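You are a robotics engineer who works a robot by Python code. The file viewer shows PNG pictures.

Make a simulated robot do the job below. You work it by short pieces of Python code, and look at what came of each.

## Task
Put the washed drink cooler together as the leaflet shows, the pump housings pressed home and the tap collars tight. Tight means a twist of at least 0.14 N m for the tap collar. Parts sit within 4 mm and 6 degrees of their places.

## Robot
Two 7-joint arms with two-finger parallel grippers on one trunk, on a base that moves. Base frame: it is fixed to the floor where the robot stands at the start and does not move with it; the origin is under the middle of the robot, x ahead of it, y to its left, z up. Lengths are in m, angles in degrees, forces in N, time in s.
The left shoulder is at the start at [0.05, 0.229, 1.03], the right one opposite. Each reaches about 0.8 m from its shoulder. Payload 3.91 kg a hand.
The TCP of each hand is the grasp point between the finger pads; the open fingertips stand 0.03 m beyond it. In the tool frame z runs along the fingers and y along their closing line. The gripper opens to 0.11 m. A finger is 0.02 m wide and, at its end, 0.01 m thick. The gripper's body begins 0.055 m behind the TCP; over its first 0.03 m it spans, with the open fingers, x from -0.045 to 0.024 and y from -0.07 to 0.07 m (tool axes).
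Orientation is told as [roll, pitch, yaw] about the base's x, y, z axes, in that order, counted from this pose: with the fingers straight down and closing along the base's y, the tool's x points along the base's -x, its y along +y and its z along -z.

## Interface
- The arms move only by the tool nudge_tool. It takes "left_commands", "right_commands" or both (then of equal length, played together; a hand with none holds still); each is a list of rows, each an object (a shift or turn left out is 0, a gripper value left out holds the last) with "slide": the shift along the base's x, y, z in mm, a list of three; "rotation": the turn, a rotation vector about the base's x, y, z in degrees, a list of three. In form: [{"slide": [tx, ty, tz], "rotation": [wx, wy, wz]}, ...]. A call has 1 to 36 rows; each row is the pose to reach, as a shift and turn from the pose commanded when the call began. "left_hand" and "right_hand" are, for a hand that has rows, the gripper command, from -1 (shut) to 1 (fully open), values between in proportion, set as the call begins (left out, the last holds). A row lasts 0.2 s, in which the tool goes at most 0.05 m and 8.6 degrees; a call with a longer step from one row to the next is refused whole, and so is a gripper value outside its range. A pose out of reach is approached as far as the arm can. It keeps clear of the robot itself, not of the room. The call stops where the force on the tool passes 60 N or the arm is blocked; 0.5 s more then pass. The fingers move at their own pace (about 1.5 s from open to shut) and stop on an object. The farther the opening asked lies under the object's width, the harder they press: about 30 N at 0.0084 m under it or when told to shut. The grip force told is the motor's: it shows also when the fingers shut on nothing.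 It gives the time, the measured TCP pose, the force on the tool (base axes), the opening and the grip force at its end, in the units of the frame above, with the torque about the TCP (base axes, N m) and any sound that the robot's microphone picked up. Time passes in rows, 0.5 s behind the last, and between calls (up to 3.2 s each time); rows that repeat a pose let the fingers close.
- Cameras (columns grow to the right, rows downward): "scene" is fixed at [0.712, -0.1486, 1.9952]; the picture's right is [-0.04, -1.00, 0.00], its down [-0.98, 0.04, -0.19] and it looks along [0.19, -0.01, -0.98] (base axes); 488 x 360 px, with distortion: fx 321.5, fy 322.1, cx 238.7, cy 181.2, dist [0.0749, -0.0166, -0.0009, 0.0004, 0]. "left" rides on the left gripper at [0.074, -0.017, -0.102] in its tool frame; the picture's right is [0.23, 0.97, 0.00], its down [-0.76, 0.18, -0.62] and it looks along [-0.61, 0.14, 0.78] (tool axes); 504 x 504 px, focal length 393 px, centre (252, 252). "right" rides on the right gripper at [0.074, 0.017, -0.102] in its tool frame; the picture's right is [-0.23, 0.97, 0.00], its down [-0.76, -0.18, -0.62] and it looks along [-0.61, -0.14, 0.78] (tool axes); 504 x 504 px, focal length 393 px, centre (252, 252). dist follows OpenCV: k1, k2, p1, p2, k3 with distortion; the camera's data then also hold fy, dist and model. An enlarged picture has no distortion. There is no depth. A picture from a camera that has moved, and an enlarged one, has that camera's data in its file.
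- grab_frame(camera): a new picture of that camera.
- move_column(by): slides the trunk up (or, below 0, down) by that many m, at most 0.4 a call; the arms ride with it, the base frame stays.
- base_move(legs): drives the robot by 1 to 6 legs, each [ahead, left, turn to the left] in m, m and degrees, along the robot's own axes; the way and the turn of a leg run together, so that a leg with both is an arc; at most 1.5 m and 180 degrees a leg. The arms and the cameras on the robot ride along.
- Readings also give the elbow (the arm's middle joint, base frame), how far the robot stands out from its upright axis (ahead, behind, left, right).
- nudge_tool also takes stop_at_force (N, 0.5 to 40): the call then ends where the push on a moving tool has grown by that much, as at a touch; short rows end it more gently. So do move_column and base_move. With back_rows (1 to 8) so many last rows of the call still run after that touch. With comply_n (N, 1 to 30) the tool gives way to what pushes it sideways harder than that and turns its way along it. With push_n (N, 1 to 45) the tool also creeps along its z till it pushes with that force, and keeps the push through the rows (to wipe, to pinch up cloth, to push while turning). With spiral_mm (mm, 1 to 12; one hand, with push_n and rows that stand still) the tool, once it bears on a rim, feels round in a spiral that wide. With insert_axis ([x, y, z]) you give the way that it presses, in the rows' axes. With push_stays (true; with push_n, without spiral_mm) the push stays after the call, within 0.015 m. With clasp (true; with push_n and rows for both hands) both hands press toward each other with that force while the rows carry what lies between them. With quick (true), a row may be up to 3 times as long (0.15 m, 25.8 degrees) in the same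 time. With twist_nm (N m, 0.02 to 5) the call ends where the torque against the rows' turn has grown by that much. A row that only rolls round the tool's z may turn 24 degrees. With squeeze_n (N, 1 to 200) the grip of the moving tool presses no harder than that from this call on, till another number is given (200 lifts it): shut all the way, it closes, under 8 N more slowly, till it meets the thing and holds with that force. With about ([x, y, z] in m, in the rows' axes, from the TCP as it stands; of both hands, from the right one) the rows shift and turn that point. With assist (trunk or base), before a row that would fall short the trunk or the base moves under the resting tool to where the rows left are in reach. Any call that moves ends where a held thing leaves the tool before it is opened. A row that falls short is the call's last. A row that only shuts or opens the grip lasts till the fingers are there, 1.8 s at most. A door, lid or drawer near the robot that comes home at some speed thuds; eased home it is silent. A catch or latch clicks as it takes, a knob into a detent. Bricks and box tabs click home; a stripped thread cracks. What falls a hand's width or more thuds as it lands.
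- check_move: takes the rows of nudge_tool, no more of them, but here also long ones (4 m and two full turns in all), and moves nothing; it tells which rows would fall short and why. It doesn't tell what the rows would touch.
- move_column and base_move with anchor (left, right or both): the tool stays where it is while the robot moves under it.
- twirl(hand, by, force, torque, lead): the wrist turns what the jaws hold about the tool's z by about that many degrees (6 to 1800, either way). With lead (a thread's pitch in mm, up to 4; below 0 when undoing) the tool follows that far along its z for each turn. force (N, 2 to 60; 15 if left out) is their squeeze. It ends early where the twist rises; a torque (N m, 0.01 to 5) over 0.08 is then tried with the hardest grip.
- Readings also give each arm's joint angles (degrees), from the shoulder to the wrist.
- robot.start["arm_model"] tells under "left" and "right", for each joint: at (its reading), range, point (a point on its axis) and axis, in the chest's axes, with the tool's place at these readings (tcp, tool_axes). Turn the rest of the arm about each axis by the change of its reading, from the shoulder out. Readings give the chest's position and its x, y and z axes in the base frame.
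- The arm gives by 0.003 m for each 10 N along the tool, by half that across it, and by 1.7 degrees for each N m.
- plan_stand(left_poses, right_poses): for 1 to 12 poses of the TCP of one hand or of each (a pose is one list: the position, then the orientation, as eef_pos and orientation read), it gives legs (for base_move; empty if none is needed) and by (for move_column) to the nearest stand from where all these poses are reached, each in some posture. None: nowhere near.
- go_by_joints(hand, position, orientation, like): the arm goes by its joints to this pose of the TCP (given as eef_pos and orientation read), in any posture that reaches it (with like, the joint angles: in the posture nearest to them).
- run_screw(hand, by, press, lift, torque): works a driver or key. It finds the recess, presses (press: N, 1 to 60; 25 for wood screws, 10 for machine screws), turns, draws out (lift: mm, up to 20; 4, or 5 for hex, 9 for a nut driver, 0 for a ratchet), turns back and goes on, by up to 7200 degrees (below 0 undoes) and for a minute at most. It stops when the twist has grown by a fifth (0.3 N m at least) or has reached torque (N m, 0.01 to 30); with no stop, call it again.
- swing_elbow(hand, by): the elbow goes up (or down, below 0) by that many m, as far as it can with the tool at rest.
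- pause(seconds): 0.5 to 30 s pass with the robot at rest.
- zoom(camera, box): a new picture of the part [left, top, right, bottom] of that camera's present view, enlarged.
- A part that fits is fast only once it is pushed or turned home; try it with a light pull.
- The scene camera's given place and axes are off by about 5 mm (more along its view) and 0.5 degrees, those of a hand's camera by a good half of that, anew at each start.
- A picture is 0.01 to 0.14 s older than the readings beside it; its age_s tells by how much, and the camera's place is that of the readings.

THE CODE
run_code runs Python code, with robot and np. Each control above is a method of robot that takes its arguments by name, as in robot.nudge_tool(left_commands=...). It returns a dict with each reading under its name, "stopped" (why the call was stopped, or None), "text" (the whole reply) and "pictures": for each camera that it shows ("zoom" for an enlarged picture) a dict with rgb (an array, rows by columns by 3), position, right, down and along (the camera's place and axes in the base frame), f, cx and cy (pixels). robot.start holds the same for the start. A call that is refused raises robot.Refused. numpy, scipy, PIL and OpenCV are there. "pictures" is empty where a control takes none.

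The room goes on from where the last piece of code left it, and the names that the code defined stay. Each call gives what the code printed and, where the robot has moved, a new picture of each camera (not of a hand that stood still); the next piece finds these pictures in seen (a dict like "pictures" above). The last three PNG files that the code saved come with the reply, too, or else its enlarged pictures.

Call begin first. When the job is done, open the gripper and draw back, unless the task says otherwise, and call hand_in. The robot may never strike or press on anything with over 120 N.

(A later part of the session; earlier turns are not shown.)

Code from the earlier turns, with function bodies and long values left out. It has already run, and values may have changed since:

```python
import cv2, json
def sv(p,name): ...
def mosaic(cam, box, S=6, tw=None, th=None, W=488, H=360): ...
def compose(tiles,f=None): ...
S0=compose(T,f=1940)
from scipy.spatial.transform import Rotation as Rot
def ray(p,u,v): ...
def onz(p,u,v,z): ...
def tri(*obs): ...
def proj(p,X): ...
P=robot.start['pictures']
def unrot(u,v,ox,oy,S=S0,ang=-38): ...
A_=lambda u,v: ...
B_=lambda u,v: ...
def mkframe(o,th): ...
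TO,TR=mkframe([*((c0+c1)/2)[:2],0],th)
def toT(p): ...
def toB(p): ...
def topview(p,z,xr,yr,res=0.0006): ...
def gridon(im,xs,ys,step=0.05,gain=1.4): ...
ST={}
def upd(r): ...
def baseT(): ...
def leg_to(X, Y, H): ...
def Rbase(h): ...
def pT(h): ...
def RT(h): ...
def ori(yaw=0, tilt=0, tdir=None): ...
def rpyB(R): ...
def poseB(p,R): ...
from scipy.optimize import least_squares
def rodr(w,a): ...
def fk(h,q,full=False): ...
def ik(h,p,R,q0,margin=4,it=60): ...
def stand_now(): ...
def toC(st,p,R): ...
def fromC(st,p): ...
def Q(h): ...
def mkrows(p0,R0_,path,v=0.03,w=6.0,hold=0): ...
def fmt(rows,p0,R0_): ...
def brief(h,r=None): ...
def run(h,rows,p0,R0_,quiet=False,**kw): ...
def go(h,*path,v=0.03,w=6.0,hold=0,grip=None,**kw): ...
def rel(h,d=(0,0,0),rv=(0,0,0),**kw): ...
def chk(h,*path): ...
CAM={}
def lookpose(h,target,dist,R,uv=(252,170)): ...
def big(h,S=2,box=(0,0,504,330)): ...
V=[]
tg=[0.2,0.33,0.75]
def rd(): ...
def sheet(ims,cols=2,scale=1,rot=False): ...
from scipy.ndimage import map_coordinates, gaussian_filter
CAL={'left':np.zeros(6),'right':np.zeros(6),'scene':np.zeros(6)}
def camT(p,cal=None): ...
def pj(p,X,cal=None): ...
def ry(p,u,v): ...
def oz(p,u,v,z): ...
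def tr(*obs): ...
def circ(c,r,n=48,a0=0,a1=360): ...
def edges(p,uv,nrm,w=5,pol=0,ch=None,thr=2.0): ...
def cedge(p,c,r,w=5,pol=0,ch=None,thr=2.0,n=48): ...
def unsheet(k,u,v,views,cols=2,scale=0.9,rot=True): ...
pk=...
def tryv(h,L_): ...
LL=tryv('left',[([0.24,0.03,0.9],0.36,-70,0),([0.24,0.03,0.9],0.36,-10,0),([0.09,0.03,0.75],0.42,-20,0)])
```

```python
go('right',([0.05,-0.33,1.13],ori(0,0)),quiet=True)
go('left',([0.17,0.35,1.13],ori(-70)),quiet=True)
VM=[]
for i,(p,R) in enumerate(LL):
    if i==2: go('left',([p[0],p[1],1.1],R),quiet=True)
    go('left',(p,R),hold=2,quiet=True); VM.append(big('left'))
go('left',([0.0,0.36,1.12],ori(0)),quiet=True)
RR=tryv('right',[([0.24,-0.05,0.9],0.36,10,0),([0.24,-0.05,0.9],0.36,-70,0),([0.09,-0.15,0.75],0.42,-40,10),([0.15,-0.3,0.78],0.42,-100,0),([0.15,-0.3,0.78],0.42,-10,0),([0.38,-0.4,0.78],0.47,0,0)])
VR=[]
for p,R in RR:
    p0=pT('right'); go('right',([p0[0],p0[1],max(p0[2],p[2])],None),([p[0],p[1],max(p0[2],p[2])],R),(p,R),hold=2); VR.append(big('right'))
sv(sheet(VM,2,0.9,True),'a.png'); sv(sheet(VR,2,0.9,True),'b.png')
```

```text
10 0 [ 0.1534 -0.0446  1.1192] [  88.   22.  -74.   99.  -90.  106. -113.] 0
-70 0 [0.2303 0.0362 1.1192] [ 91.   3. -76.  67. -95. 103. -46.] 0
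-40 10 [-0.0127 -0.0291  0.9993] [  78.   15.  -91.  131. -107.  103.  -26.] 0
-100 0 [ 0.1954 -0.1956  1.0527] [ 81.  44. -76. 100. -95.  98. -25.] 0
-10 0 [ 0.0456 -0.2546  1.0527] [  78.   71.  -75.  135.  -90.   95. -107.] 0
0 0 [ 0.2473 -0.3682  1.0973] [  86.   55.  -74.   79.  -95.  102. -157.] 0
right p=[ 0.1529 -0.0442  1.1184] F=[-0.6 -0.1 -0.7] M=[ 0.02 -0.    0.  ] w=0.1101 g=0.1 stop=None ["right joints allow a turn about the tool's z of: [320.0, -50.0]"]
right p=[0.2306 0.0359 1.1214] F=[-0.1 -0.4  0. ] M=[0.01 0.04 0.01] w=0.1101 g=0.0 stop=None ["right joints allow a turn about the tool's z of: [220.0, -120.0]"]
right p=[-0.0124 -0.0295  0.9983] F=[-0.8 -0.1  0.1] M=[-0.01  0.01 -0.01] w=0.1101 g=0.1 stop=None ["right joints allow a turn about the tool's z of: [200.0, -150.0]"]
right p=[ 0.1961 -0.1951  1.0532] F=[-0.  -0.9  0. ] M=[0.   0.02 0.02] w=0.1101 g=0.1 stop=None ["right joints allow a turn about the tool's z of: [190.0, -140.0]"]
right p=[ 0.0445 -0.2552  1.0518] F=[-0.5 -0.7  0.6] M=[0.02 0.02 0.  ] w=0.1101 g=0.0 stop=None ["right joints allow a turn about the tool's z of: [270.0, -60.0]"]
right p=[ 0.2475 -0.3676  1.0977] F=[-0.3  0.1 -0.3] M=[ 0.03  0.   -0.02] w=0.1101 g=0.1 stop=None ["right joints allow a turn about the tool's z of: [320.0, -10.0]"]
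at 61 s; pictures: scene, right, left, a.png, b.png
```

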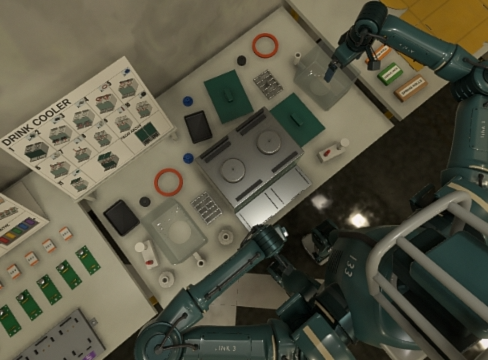

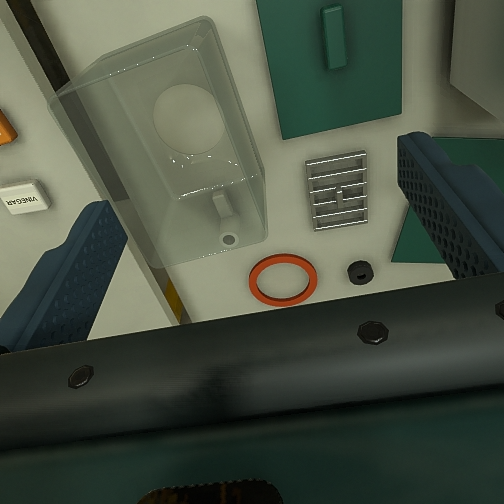

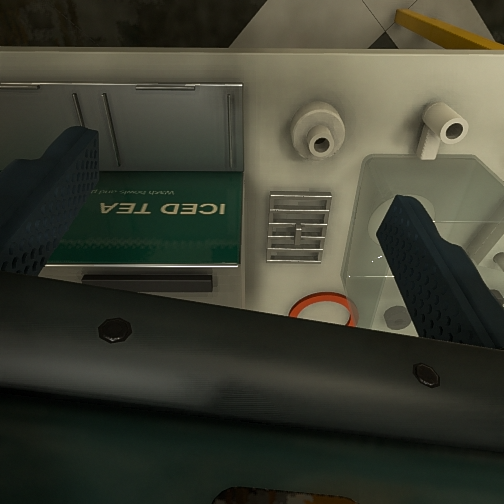

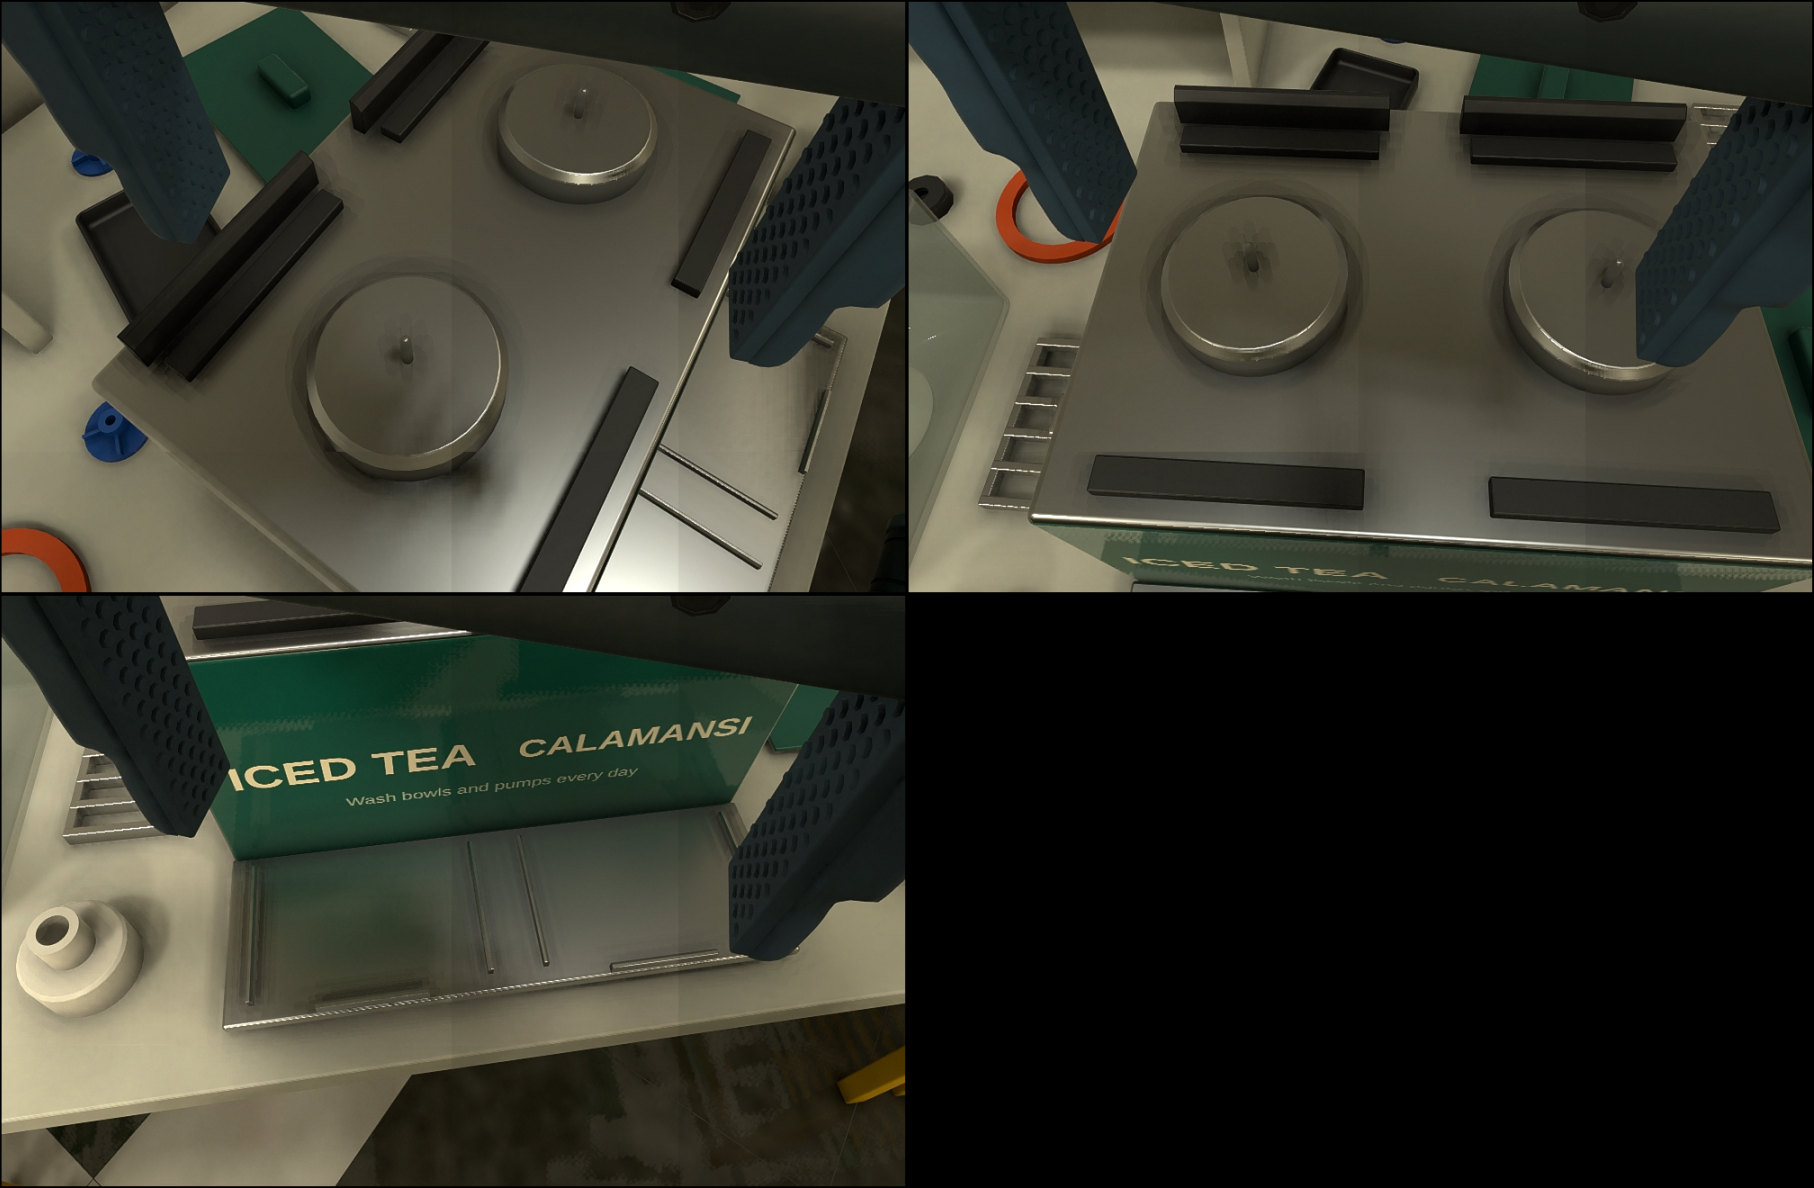

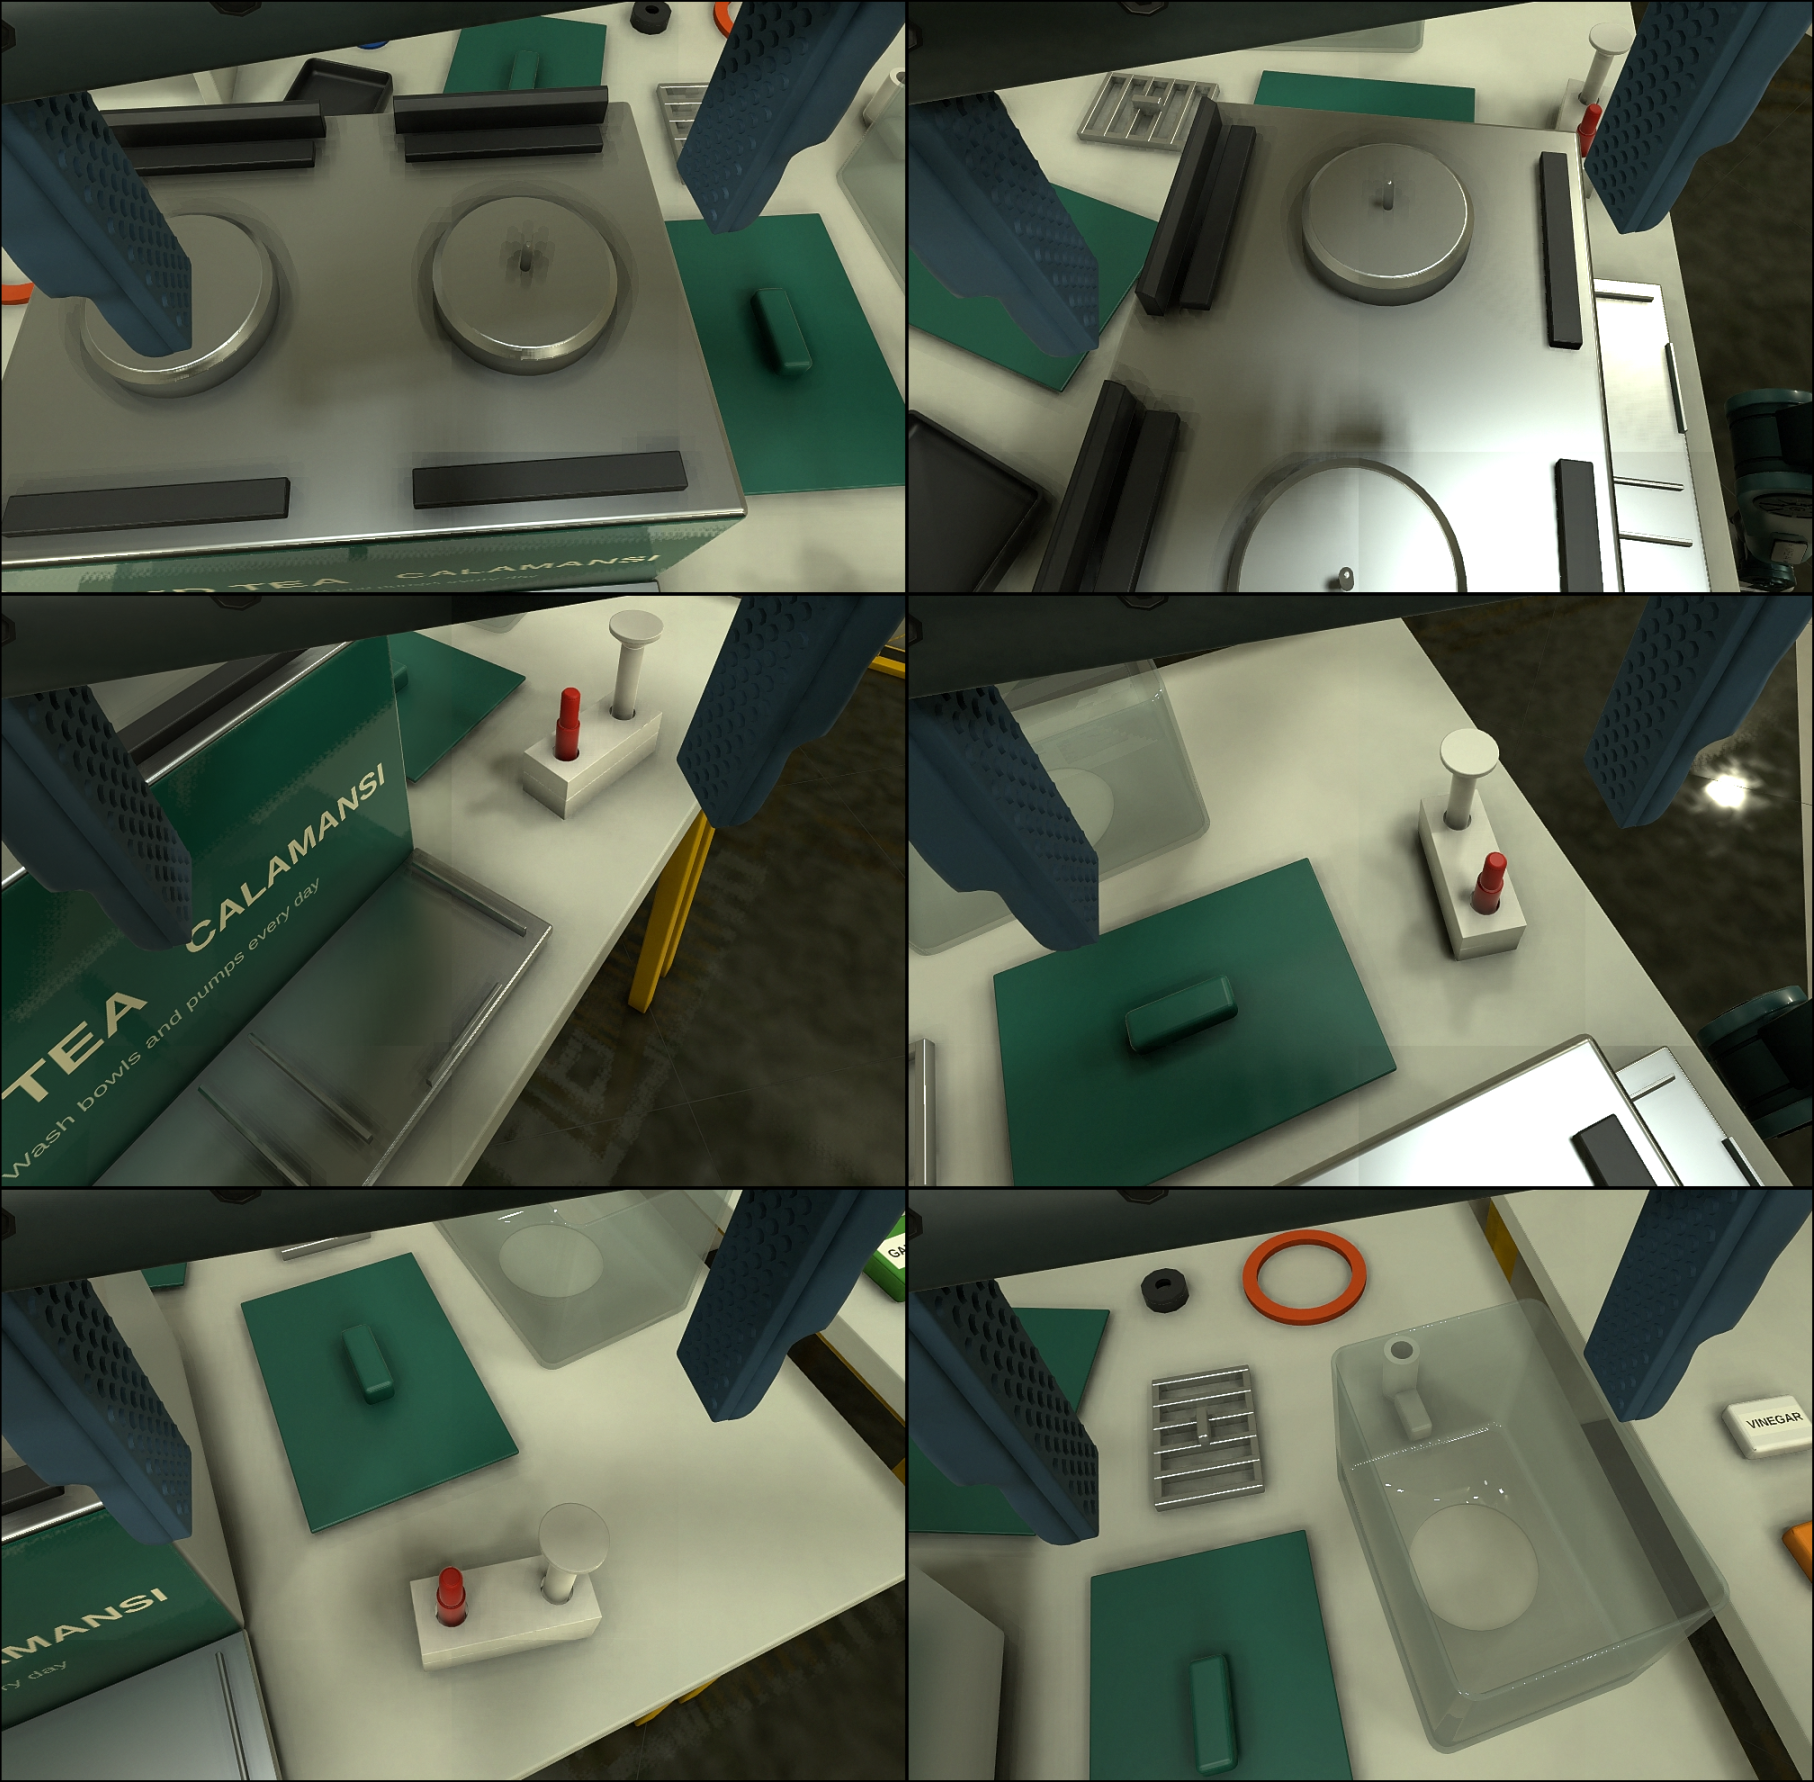

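```python
OB={}
def add(n,o): OB.setdefault(n,[]).append(o)
for n,d in pk.items():
    for k,uv in d.items(): add(n,unsheet(k,*uv,V))
for n,k,uv in [('pL',0,(407,336)),('pR',0,(585,90)),('lFR',0,(739,96)),('pL',1,(1252,243)),('pR',1,(1620,260)),('HA',2,(52,930)),('I',0,(110,420))]: add(n,unsheet(k,*uv,VM))
for n,k,uv in [('pR',0,(526,243)),('lBR',0,(820,213)),('pR',1,(1388,180)),('pL',1,(1348,572)),('lBR',1,(1263,71)),('lFR',1,(1475,88)),('TH2',1,(1609,38)),('TH2',2,(636,626)),('lFR',2,(525,678)),('TH2',3,(1470,751)),('lBR',3,(994,975)),('lFR',3,(1308,858)),('lFL',3,(1396,1069)),('TH2',4,(574,1536)),('lBL',4,(241,1304)),('lBR',4,(412,1253)),('lFR',4,(518,1452)),('lFL',4,(312,1530)),('lBL',5,(1091,1577)),('lBR',5,(1305,1530)),('T2',5,(1402,1350))]: add(n,unsheet(k,*uv,VR))
def stv(u,v): return (S0,*proj(S0,toB([0.72-v*0.0007,0.65-u*0.0007,0.713])))
for n,uv in dict(T=(389,942),HA=(583,915),HB=(184,888),TH=(179,659),pL=(861,634),pR=(1139,634),TH2=(1473,922),lBR=(1445,494),lFR=(1444,788),T2=(1623,323),I=(695,414)).items(): add(n,stv(*uv))
def BA(OB,sig=0.8):
    names=list(OB); X0=np.array([tr(*OB[n])[0] for n in names]); cams=['left','right','scene']
    pri=np.r_[[0.003]*3,[0.005]*3,[0.003]*3,[0.005]*3,[0.005,0.005,0.01],[0.009]*3]
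    def res(x):
        c=dict(zip(cams,x[:18].reshape(3,6))); X=x[18:].reshape(-1,3); o=[x[:18]/pri]
        for n,Xn in zip(names,X):
            for p,u,v in OB[n]: o.append((pj(p,Xn,c[p['cam']])-[u,v])/sig)
        return np.concatenate(o)
    s=least_squares(res,np.r_[np.concatenate([CAL[c] for c in cams]),X0.ravel()],loss='soft_l1',x_scale=0.001)
    cov=np.linalg.inv(s.jac.T@s.jac)
    for i,c in enumerate(cams): CAL[c]=s.x[6*i:6*i+6]; print(c,CAL[c][:3]*1000,np.degrees(CAL[c][3:]),'sd',np.sqrt(np.diag(cov))[6*i:6*i+3]*1000)
    PT={}
    for n in names: PT[n],e=tr(*OB[n]); print(n,PT[n],e)
    return PT
PT=BA(OB)
```

```text
left [3.6192 1.3251 1.5239] [-0.0519 -0.3794  0.0521] sd [0.7307 1.1841 0.829 ]
right [ 1.1194  3.2557 -4.9424] [-0.0206  0.0389  0.3009] sd [0.8467 1.1601 1.2699]
scene [ 0.2949 -1.6189 -5.5543] [ 0.0936 -0.0304 -0.1067] sd [2.4582 2.6428 1.3533]
T [0.0604 0.3686 0.7821] [0.7 0.4 0.8 0.6 0.7 0.7 0.2]
HA [0.0792 0.2397 0.7738] [0.6 0.2 1.2 0.7 0.3 0.6 0.6 0.4]
HB [0.0955 0.5059 0.7736] [0.7 1.1 1.3]
TH [0.2383 0.4976 0.8305] [1.1 1.2 0.5 0.6 1.3]
I [0.4264 0.1627 0.7371] [0.4 0.5 0.8 0.7]
pL [0.2321 0.0775 0.9553] [0.6 1.7 0.3 1. ]
pR [ 0.232  -0.08    0.9568] [1.4 0.8 1.  1.6 0.6]
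lFR [ 0.1694 -0.3549  0.734 ] [0.2 0.8 0.4 0.6 1.3 0.7]
lBR [ 0.3744 -0.3573  0.7315] [0.5 1.1 0.2 1.3 1.1 0.4]
TH2 [ 0.0726 -0.3283  0.8342] [1.8 0.8 1.2 0.9 0.4]
lFL [ 0.1706 -0.211   0.7326] [0.5 0.5]
lBL [ 0.3763 -0.2113  0.7299] [1. 1.]
T2 [ 0.4737 -0.4517  0.7841] [0.2 0.2]
at 61 s; pictures: none, as the robot has not moved
```

```python
def fitc(views,c,r,pol=0,ch=None,w=5,thr=2.0,fixz=False,fixr=False,arc=None,its=3,n=64,pr=True):
    x=np.r_[c,r].astype(float)
    for it in range(its):
        M=[]
        for p in views:
            m,nr,ok=cedge(p,x[:3],x[3],w if it<its-1 else min(w,3),pol,ch,thr,n)
            if arc:
                o,_=camT(p); a=np.radians(np.linspace(0,360,n,endpoint=False)); dd=(o-x[:3])[:2]; dd/=np.linalg.norm(dd); cs=np.cos(a)*dd[0]+np.sin(a)*dd[1]
                ok&=(cs>-0.1) if arc=='near' else (cs<0.1)
            M.append((p,m,nr,ok))
        x0=x.copy()
        def res(y): return np.concatenate([((pj(p,circ(y[:3],y[3],n))-m)*nr).sum(1)[ok] for p,m,nr,ok in M]+[[1e5*(y[2]-x0[2])*fixz,1e5*(y[3]-x0[3])*fixr]])
        s=least_squares(res,x,loss='cauchy',f_scale=1.0,x_scale=0.001); x=s.x
    if pr: print('circle',x,'n',[int(m[3].sum()) for m in M],'med px',round(float(np.median(np.abs(s.fun))),2))
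    return x
def crop(p,c,rad,curves=(),size=400,gain=1.3,up=True):
    uv=pj(p,c); o,R=camT(p); d=(np.array(c)-o)@R[:,2]; hp=p['f']*rad/d; s=size/(2*hp)
    sg=-1 if p['cam']!='scene' and up else 1
    M=np.array([[sg*s,0,size/2-sg*s*uv[0]],[0,sg*s,size/2-sg*s*uv[1]]])
    im=cv2.warpAffine(np.clip(p['rgb']*gain,0,255).astype(np.uint8),M,(size,size),flags=cv2.INTER_CUBIC)
    for C in curves:
        for q in pj(p,np.atleast_2d(C)):
            q=M@np.r_[q,1]
            if np.abs(q).max()<3000: cv2.circle(im,(int(round(q[0]*4)),int(round(q[1]*4))),4,(0,255,255),-1,cv2.LINE_AA,2)
    return im
RED=(1,-0.5,-0.5)
rg=fitc([V[0],V[2],V[4],S0],[0.394,0.286,0.728],0.0565,pol=-1,ch=RED,w=8,arc='far')
rgi=fitc([V[0],V[2],V[4],S0],rg[:3],0.044,pol=1,ch=RED,w=8,arc='near')
rgb_=fitc([V[0],V[2],V[4],V[5],S0],[*rg[:2],0.718],rg[3],pol=-1,ch=RED,w=8,arc='near')
print(oz(*stv(855,645),0.92),oz(*stv(1128,645),0.92))
dL=fitc([VM[0],VM[1],VR[1],S0],[0.232,0.078,0.932],0.040,w=5)
dR=fitc([VM[0],VR[0],VR[1],S0],[0.232,-0.080,0.932],0.040,w=5)
bh=fitc(V+[S0],[0.206,0.369,0.72],0.044,w=8,thr=1)
for n,r_ in (('T',0.008),('HA',0.008)): fitc(V+[S0],PT[n],r_,pol=1,w=6)
th_=fitc(V[2:],PT['TH'],0.016,w=8)
sv(sheet([crop(V[0],rg[:3],0.07,[circ(rg[:3],rg[3]),circ(rgi[:3],rgi[3]),circ(rgb_[:3],rgb_[3])]),crop(VM[0],dL[:3],0.06,[circ(dL[:3],dL[3])]),crop(VM[0],dR[:3],0.06,[circ(dR[:3],dR[3])]),crop(VR[1],dR[:3],0.06,[circ(dR[:3],dR[3])]),crop(VM[1],dL[:3],0.06,[circ(dL[:3],dL[3])]),crop(V[3],bh[:3],0.06,[circ(bh[:3],bh[3])])],3),'a.png')
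```

```text
circle [0.3955 0.2852 0.729  0.0569] n [35, 10, 34, 34] med px 0.51
circle [0.3951 0.2854 0.7291 0.0437] n [35, 34, 34, 34] med px 0.72
circle [0.395  0.2854 0.7295 0.0569] n [35, 24, 34, 34, 34] med px 0.54
[0.2319 0.0769 0.92  ] [ 0.2323 -0.0843  0.92  ]
circle [0.2321 0.0786 0.935  0.0386] n [55, 47, 33, 64] med px 0.91
circle [ 0.2325 -0.0805  0.935   0.0386] n [61, 55, 49, 62] med px 0.62
circle [0.2078 0.3687 0.7246 0.0436] n [55, 64, 64, 64, 64, 64, 64] med px 0.73
circle [0.0605 0.3688 0.7824 0.0082] n [64, 64, 64, 64, 64, 64, 64] med px 0.75
circle [0.0793 0.2401 0.7754 0.0081] n [53, 64, 64, 64, 64, 64, 64] med px 0.79
circle [0.2382 0.4968 0.8339 0.0169] n [54, 32, 64, 50] med px 0.76
at 61 s; pictures: a.png
```

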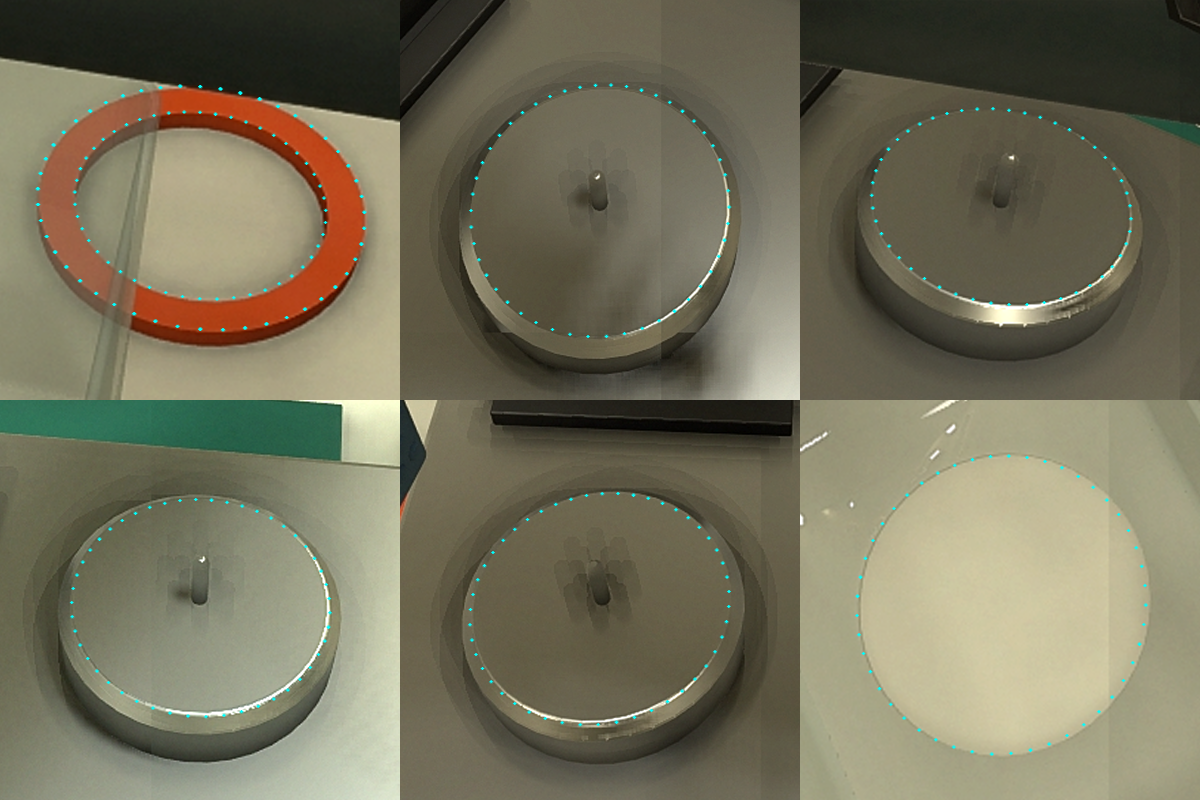

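```python
go('right',([0.05,-0.36,1.15],ori(-10)),quiet=True)
p,R=np.array([-0.03,0.50,1.08]),ori(-115,15)
print(ik('left',*toC(stand_now(),p,R),Q('left'))); chk('left',(p,R))
go('left',(p,R),hold=2)
b=big('left',1.5,(0,0,504,336)); 
im=np.clip(b['rgb']*1.8,0,255).astype(np.uint8).copy()
for X in (0,-0.05,-0.1,-0.15,-0.2,-0.25):
    for q in pj(b,np.array([[X,y,0.72] for y in np.arange(-0.3,0.31,0.02)])): cv2.circle(im,(int(q[0]),int(q[1])),1,(0,255,255),-1)
sv(im[::-1,::-1],'a.png')
```

```text
(array([ 117.3604,  110.4484, -106.2539,  110.8482,   99.0317, -107.839 , -110.0988]), 0)
left hand would fall short: row 1, 2, 3, 4, 5, 6 (row 1: joint 4 at its end (1 is at the shoulder); short by 0.045 m and 13.0 degrees; another posture of the arm reaches the last pose; with assist the robot looks for a place from which the rows are in reach)
left p=[-0.0109  0.1678  1.0603] F=[-0.2  0.1  0.3] M=[ 0.02 -0.    0.01] w=0.1098 g=0.1 stop=None ['left hand out of reach, approached as far as the arm can: row 1 (row 1: joint 4 at its end (1 is at the shoulder); short by 0.017 m and 5.0 degrees)', "left joints allow a turn about the tool's z of: [250.0, -90.0]"]
at 63 s; pictures: scene, right, a.png
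```

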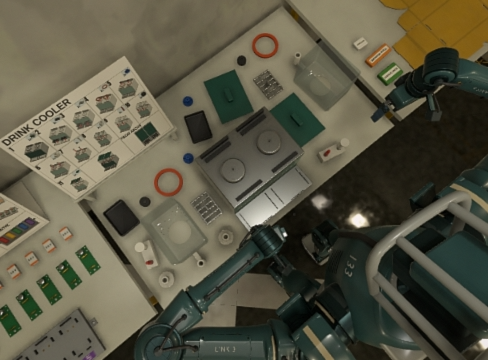

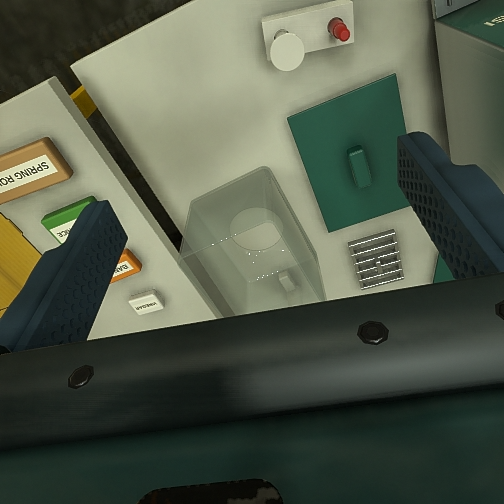

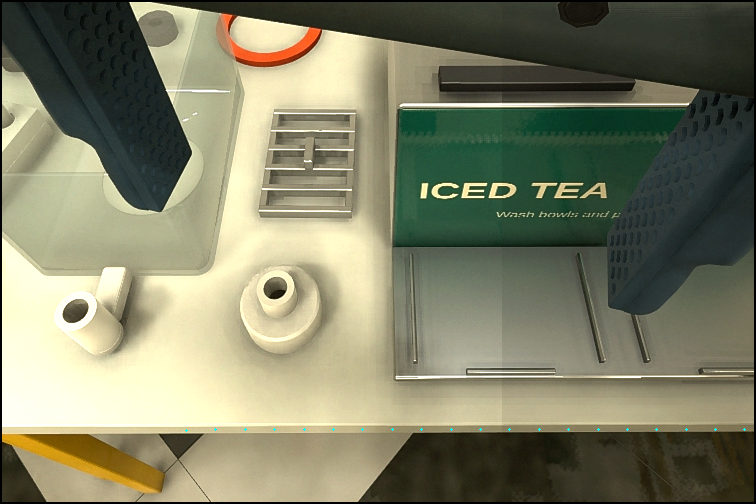

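```python
class Bad(Exception): pass
def extras(r): return [l for l in r['text'].split('\n') if not l.startswith(('t:','left_','right_','trunk travel','robot x','stands out','chest ','left joints allow','right joints allow'))]
def brief(h,r=None):
    r=r or ST
    f=TR.T@np.array(r[h+'_contact_force']); mo=TR.T@np.array(r[h+'_moment'])
    print(f"{h} p={pT(h)} F={np.round(f,1)} M={np.round(mo,2)} w={r[h+'_gripper_width']} g={r[h+'_grip_force']}",('STOP '+str(r['stopped'])) if r['stopped'] else '',extras(r) or '')
def run(h,rows,p0,R0_,quiet=False,check=True,**kw):
    while rows:
        ch,rows=rows[:36],rows[36:]; cm={h+'_commands':fmt(ch,p0,R0_)}
        if check:
            c=robot.check_move(**cm)
            if 'every row is in reach' not in c['text']: raise Bad(c['text'])
        r=upd(robot.nudge_tool(**cm,**kw)); p0,R0_=ch[-1]
        if r['stopped'] or any('out of reach' in l for l in extras(r)): break
    if not quiet or r['stopped'] or extras(r): brief(h,r)
    if any('out of reach' in l for l in extras(r)): raise Bad('short')
    if r['stopped'] and not any(k in kw for k in('stop_at_force','twist_nm','spiral_mm')): raise Bad('stopped')
    return r
print(Q('left'),ST['left_elbow'],toT(ST['left_elbow']))
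go('left',([0.10,0.17,1.06],None),([0.12,0.45,1.08],ori(-60,0)),([0.0,0.52,1.08],ori(-115,15)),hold=2)
b=big('left',1.5,(0,0,504,336)); 
im=np.clip(b['rgb']*1.8,0,255).astype(np.uint8).copy()
for X in (0,-0.05,-0.1,-0.15,-0.2,-0.25):
    for q in pj(b,np.array([[X,y,0.72] for y in np.arange(-0.3,0.31,0.02)])): cv2.circle(im,(int(q[0]),int(q[1])),1,(0,255,255),-1)
sv(im[::-1,::-1],'a.png')
```

```text
[ 110.3   51.  -110.4  143.9   94.6  -77.3   77.1] [0.5297, 0.0148, 1.314] [-0.0276  0.4605  1.314 ]
left p=[0.001  0.5196 1.0809] F=[-0.1  0.1 -1.2] M=[-0.   -0.02  0.  ] w=0.1098 g=0.1
at 69 s; pictures: scene, left, a.png
```

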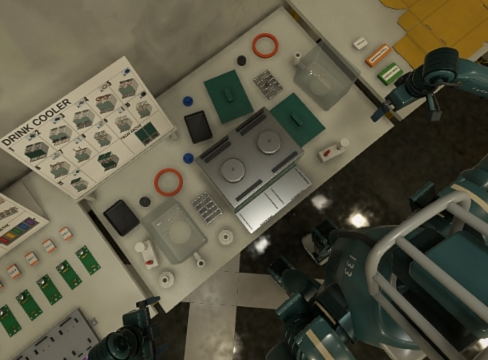

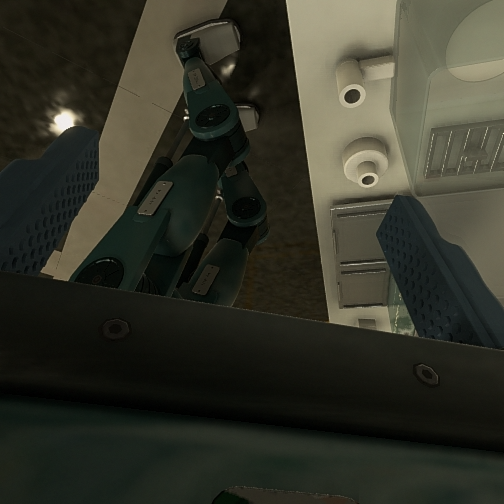

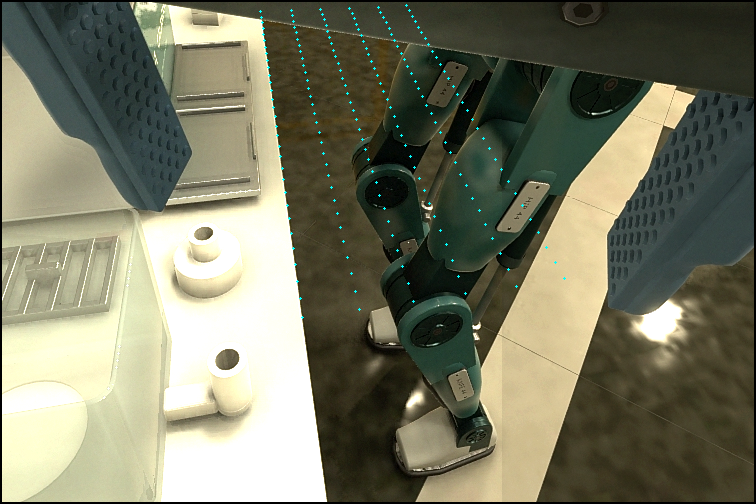

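```python
def sview(c,rad):
    # sharp scene picture round a table-frame point
    u,v=proj(P['scene'],toB(c)); d=np.linalg.norm(toB(c)-P['scene']['position']); hp=321.5*rad/d
    box=[max(0,u-hp),max(0,v-hp),min(488,u+hp),min(360,v+hp)]
    T=mosaic('scene',[box[0],box[1],max(box[2]-8,box[0]+1),max(box[3]-6,box[1]+1)]) if hp>28 else [robot.zoom(camera='scene',box=[float(x) for x in (max(0,u-40.6),max(0,v-30),max(0,u-40.6)+81.2,max(0,v-30)+60)])['pictures']['zoom']]
    s=compose(T); s['cam']='scene'; return s
def rect(p,o,ex,ey,xr,yr,res,step=0.02,gain=1.5,marks=True):
    # picture of the plane o+a*ex+b*ey ; a upward, b leftward
    xs=np.arange(xr[1],xr[0],-res); ys=np.arange(yr[1],yr[0],-res); Y,X=np.meshgrid(ys,xs)
    uv=pj(p,np.array(o)+X[...,None]*np.array(ex)+Y[...,None]*np.array(ey)).astype(np.float32)
    im=cv2.remap(p['rgb'].astype(np.uint8),uv[...,0],uv[...,1],cv2.INTER_CUBIC)
    return gridon(im,xs,ys,step,gain) if marks else np.clip(im*gain,0,255).astype(np.uint8)
def top(p,z,c,rad,res=None,step=0.02,gain=1.4,marks=True):
    rx,ry_=(rad,rad) if np.isscalar(rad) else rad
    return rect(p,[0,0,z],[1,0,0],[0,1,0],(c[0]-rx,c[0]+rx),(c[1]-ry_,c[1]+ry_),res or max(rx,ry_)/250,step,gain,marks)
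ims=[]
go('right',([0.15,-0.33,1.15],ori(0,20)),([0.33,-0.15,1.2],ori(10,85)),hold=2)
for k in range(2):
    p,R=pT('right'),RT('right'); z=robot.zoom(camera='scene',box=[200,60,440,290])['pictures']['zoom']; z['cam']='scene'
    ims.append(rect(z,p,R[:,2],R[:,1] if k==0 else R[:,0],(-0.32,0.06),(-0.14,0.14),0.0006,0.04,2.0))
    if k==0: go('right',(p,R@Rot.from_euler('z',-90,degrees=True).as_matrix()),hold=2,w=8)
sv(sheet(ims),'a.png')
```

```text
Traceback (most recent call last):
  File "code19", line 18, in <module>
    go('right',([0.15,-0.33,1.15],ori(0,20)),([0.33,-0.15,1.2],ori(10,85)),hold=2)
    ~~^^^^^^^^^^^^^^^^^^^^^^^^^^^^^^^^^^^^^^^^^^^^^^^^^^^^^^^^^^^^^^^^^^^^^^^^^^^^
  File "code9", line 67, in go
    return run(h,mkrows(p0,R0_,path,v,w,hold),p0,R0_,**kw)
  File "code18", line 13, in run
    if 'every row is in reach' not in c['text']: raise Bad(c['text'])
                                                 ^^^^^^^^^^^^^^^^^^^^
Bad: right hand would fall short: row 14, 15, 16, 17 (row 14: joint 5 at its end (1 is at the shoulder); short by 0.012 m and 3.0 degrees; another posture of the arm reaches the last pose; with assist the robot looks for a place from which the rows are in reach)
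at 69 s; pictures: scene
```

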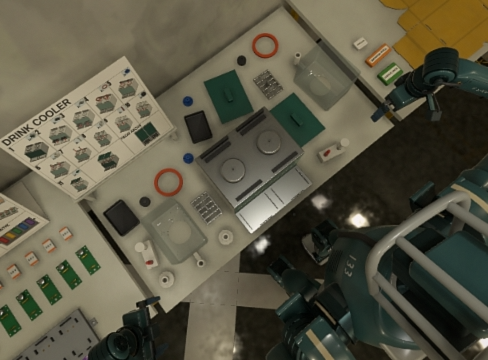

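```python
ims=[]
go('right',([0.15,-0.33,1.15],ori(0,20)),([0.28,-0.08,1.2],ori(45,75)),hold=2)
for k in range(2):
    p,R=pT('right'),RT('right'); z=robot.zoom(camera='scene',box=[200,80,440,310])['pictures']['zoom']; z['cam']='scene'
    ims.append(rect(z,p,R[:,2],R[:,1] if k==0 else R[:,0],(-0.32,0.06),(-0.14,0.14),0.0006,0.04,2.0))
    if k==0: go('right',(p,R@Rot.from_euler('z',90,degrees=True).as_matrix()),hold=2,w=8)
sv(sheet(ims),'a.png')
```

```text
right p=[ 0.2802 -0.0782  1.1997] F=[-0.5  0.1 -0.5] M=[-0.01  0.01  0.01] w=0.1101 g=0.0  
right p=[ 0.2803 -0.0779  1.1999] F=[0.8 0.2 0.5] M=[-0.01  0.01  0.  ] w=0.1101 g=0.1
at 75 s; pictures: scene, right, a.png
```

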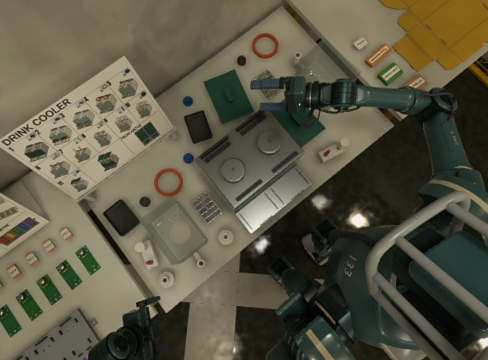

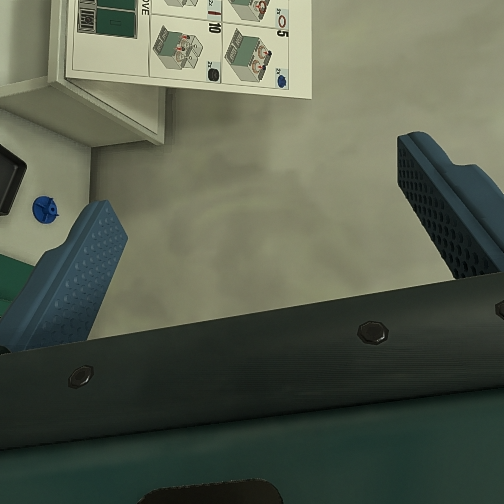

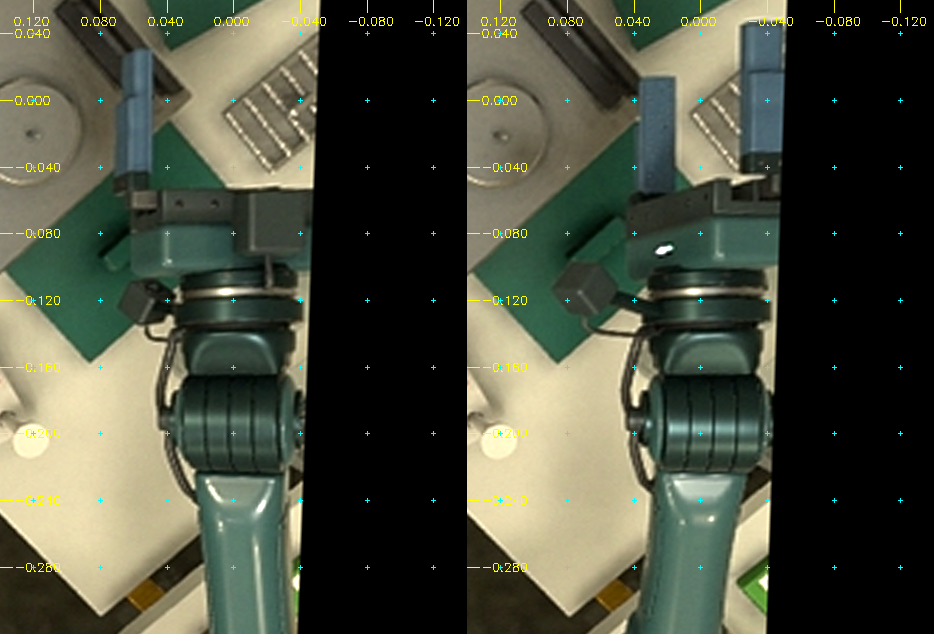

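```python
def cpose(p,yaw=0,tilt=0):
    st=stand_now(); return fromC(st,p),ori(yaw+st[2],tilt)
def wr(h,p,R,st=None):
    st=st or stand_now(); sh=fromC(st,[0.05,0.229 if h=='left' else -0.229,0]); w=np.array(p)-0.19*R[:,2]; d=w-sh
    return round(float(np.linalg.norm(d)),3),round(float(d[2]),3)
def drive(X,Y,H=None):
    b=baseT()
    if H is not None and abs(H-b[2])>1.5:
        r=upd(robot.base_move(legs=[[0,0,float(H-b[2])]])); 
        if r['stopped'] or extras(r): print(r['stopped'],extras(r)); raise Bad('base')
    if np.hypot(X-baseT()[0],Y-baseT()[1])>0.008:
        r=upd(robot.base_move(legs=[leg_to(X,Y,0)])); 
        if r['stopped'] or extras(r): print(r['stopped'],extras(r)); raise Bad('base')
    print('stand',np.round(stand_now(),3))
def trunk(z,**kw):
    r=upd(robot.move_column(by=float(z-ST['chest position'][2]),**kw))
    if r['stopped'] or extras(r): print(r['stopped'],extras(r))
    print('chest',ST['chest position'][2])
go('right',([0.28,-0.08,1.2],ori(45,75)),([0.15,-0.33,1.15],ori(0,20)),cpose([0.17,-0.53,-0.10],-50,0),w=8,v=0.045)
go('left',([0.12,0.45,1.10],ori(-30,0)),cpose([0.42,0.28,-0.12],0,0),w=8,v=0.045)
drive(-0.2,0.17)
print(ST['stands out'],pT('right'),pT('left'))
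p,R=lookpose('left',[0.39,0.5,0.73],0.36,ori(0,-15)); print(p,wr('left',p,R))
go('left',(p,R),hold=2); v1=big('left',3,(84,0,420,320))
sv(sheet([v1['rgb'][::-1,::-1]],1,0.8),'a.png'); sv(top(v1,0.738,(0.393,0.512),0.08),'b.png')
```

```text
right p=[-0.1056 -0.527   1.1469] F=[ 0.4 -0.3  0.3] M=[-0.02 -0.01 -0.01] w=0.1101 g=0.1  
left p=[0.1433 0.2837 1.1312] F=[-0.3 -0.3 -0.2] M=[-0.   -0.02  0.  ] w=0.1098 g=0.1  
stand [-0.201  0.166  0.12   1.25 ]
[0.468, 0.295, 0.558, 0.585] [-0.0309 -0.3632  1.1472] [0.2163 0.4496 1.1308]
[0.3661 0.4803 0.9637] (0.583, -0.103)
left p=[0.3681 0.4812 0.9638] F=[ 0.3  0.4 -0.4] M=[ 0.01  0.01 -0.01] w=0.1098 g=0.1
at 90 s; pictures: scene, right, left, a.png, b.png
```

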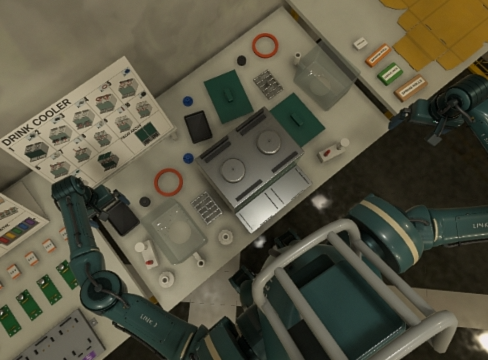

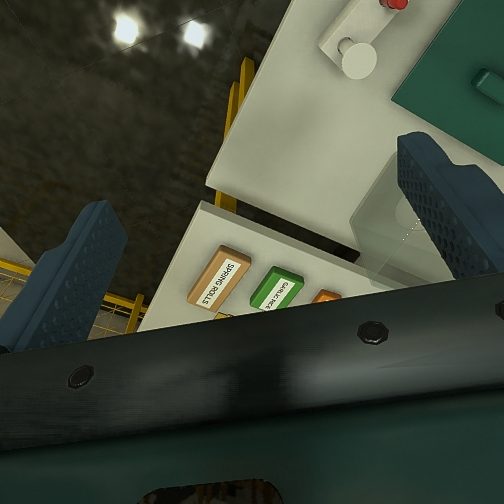

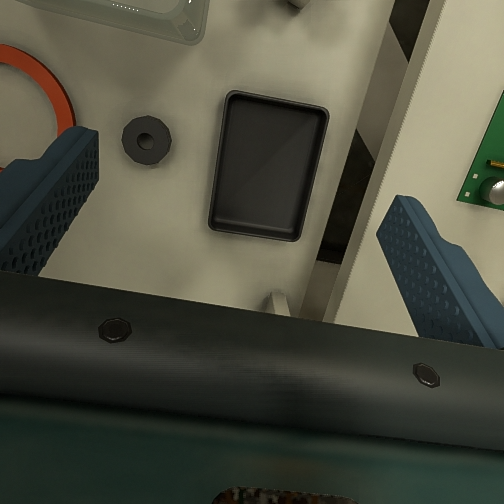

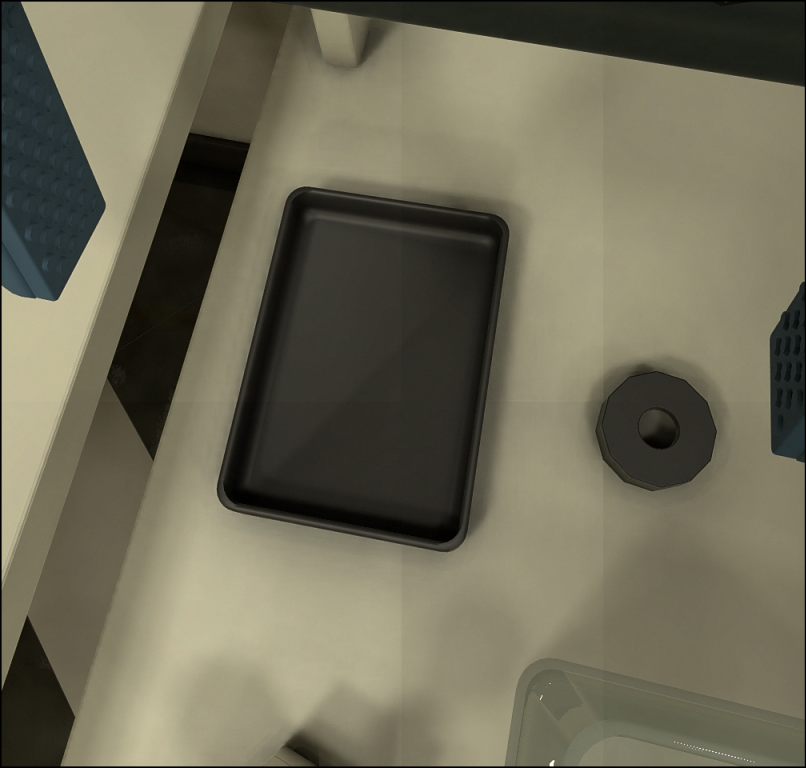

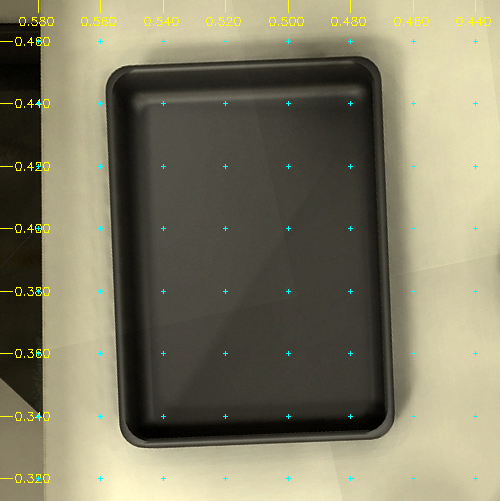

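```python
def rectpts(c,L_,W_,a,n=10,frac=0.75):
    t=np.linspace(-frac,frac,n); o=np.ones(n)
    q=np.concatenate([np.c_[o*L_/2,t*W_/2],np.c_[t*L_/2,o*W_/2],np.c_[-o*L_/2,t*W_/2],np.c_[t*L_/2,-o*W_/2]])
    nn=np.repeat([[1,0],[0,1],[-1,0],[0,-1]],n,0); R=Rot.from_euler('z',a,degrees=True).as_matrix()
    return np.array(c)+np.c_[q,0*q[:,0]]@R.T,np.c_[nn,0*nn[:,0]]@R.T
def fitr(views,c,L_,W_,a,pol=0,ch=None,w=6,thr=2,fix=(),side='far',its=3,n=14,frac=0.75,pr=True):
    x=np.r_[c,L_,W_,a/1000]
    for it in range(its):
        M=[]
        for p in views:
            X,N=rectpts(x[:3],x[3],x[4],x[5]*1000,n,frac); uv=pj(p,X); t=pj(p,X+1e-3*np.cross([0,0,1],N))-uv; nr=np.stack([t[:,1],-t[:,0]],1); nr/=np.linalg.norm(nr,axis=1)[:,None]
            nr*=np.sign(((pj(p,X+1e-3*N)-uv)*nr).sum(1))[:,None]
            m,ok=edges(p,uv,nr,w if it<its-1 else min(w,3),pol,ch,thr); s_=((camT(p)[0]-X)*N).sum(1)
            if side=='far': ok&=s_<0.0
            if side=='near': ok&=s_>0
            M.append((p,m,nr,ok))
        x0=x.copy()
        def res(y): return np.concatenate([((pj(p,rectpts(y[:3],y[3],y[4],y[5]*1000,n,frac)[0])-m)*nr).sum(1)[ok] for p,m,nr,ok in M]+[[1e5*(y[i]-x0[i]) for i in fix],10*(y-x0)])
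        s=least_squares(res,x,loss='cauchy',x_scale=0.001); x=s.x
    x[5]*=1000
    if pr: print('rect',x,[int(m[3].sum()) for m in M],round(float(np.median(np.abs(s.fun))),2))
    return x
t1=fitr([v1,S0,V[4],V[5]],[0.3925,0.512,0.738],0.122,0.088,2,pol=1)
t2=fitr([S0],[0.50,0.052,t1[2]],t1[3],t1[4],-19,pol=1,fix=(2,3,4),w=12)
sv(sheet([top(p,0.733,(0.08,0),(0.07,0.18),0.0003,0.02,g) for p,g in((S0,0.9),(VM[2],1.7),(VR[2],1.5))],1),'a.png')
```

```text
rect [0.3897 0.5114 0.7424 0.1249 0.0872 2.3199] [42, 17, 29, 13] 0.22
rect [  0.5023   0.0512   0.7424   0.1249   0.0872 -18.9563] [42] 0.47
at 90 s; pictures: a.png
```

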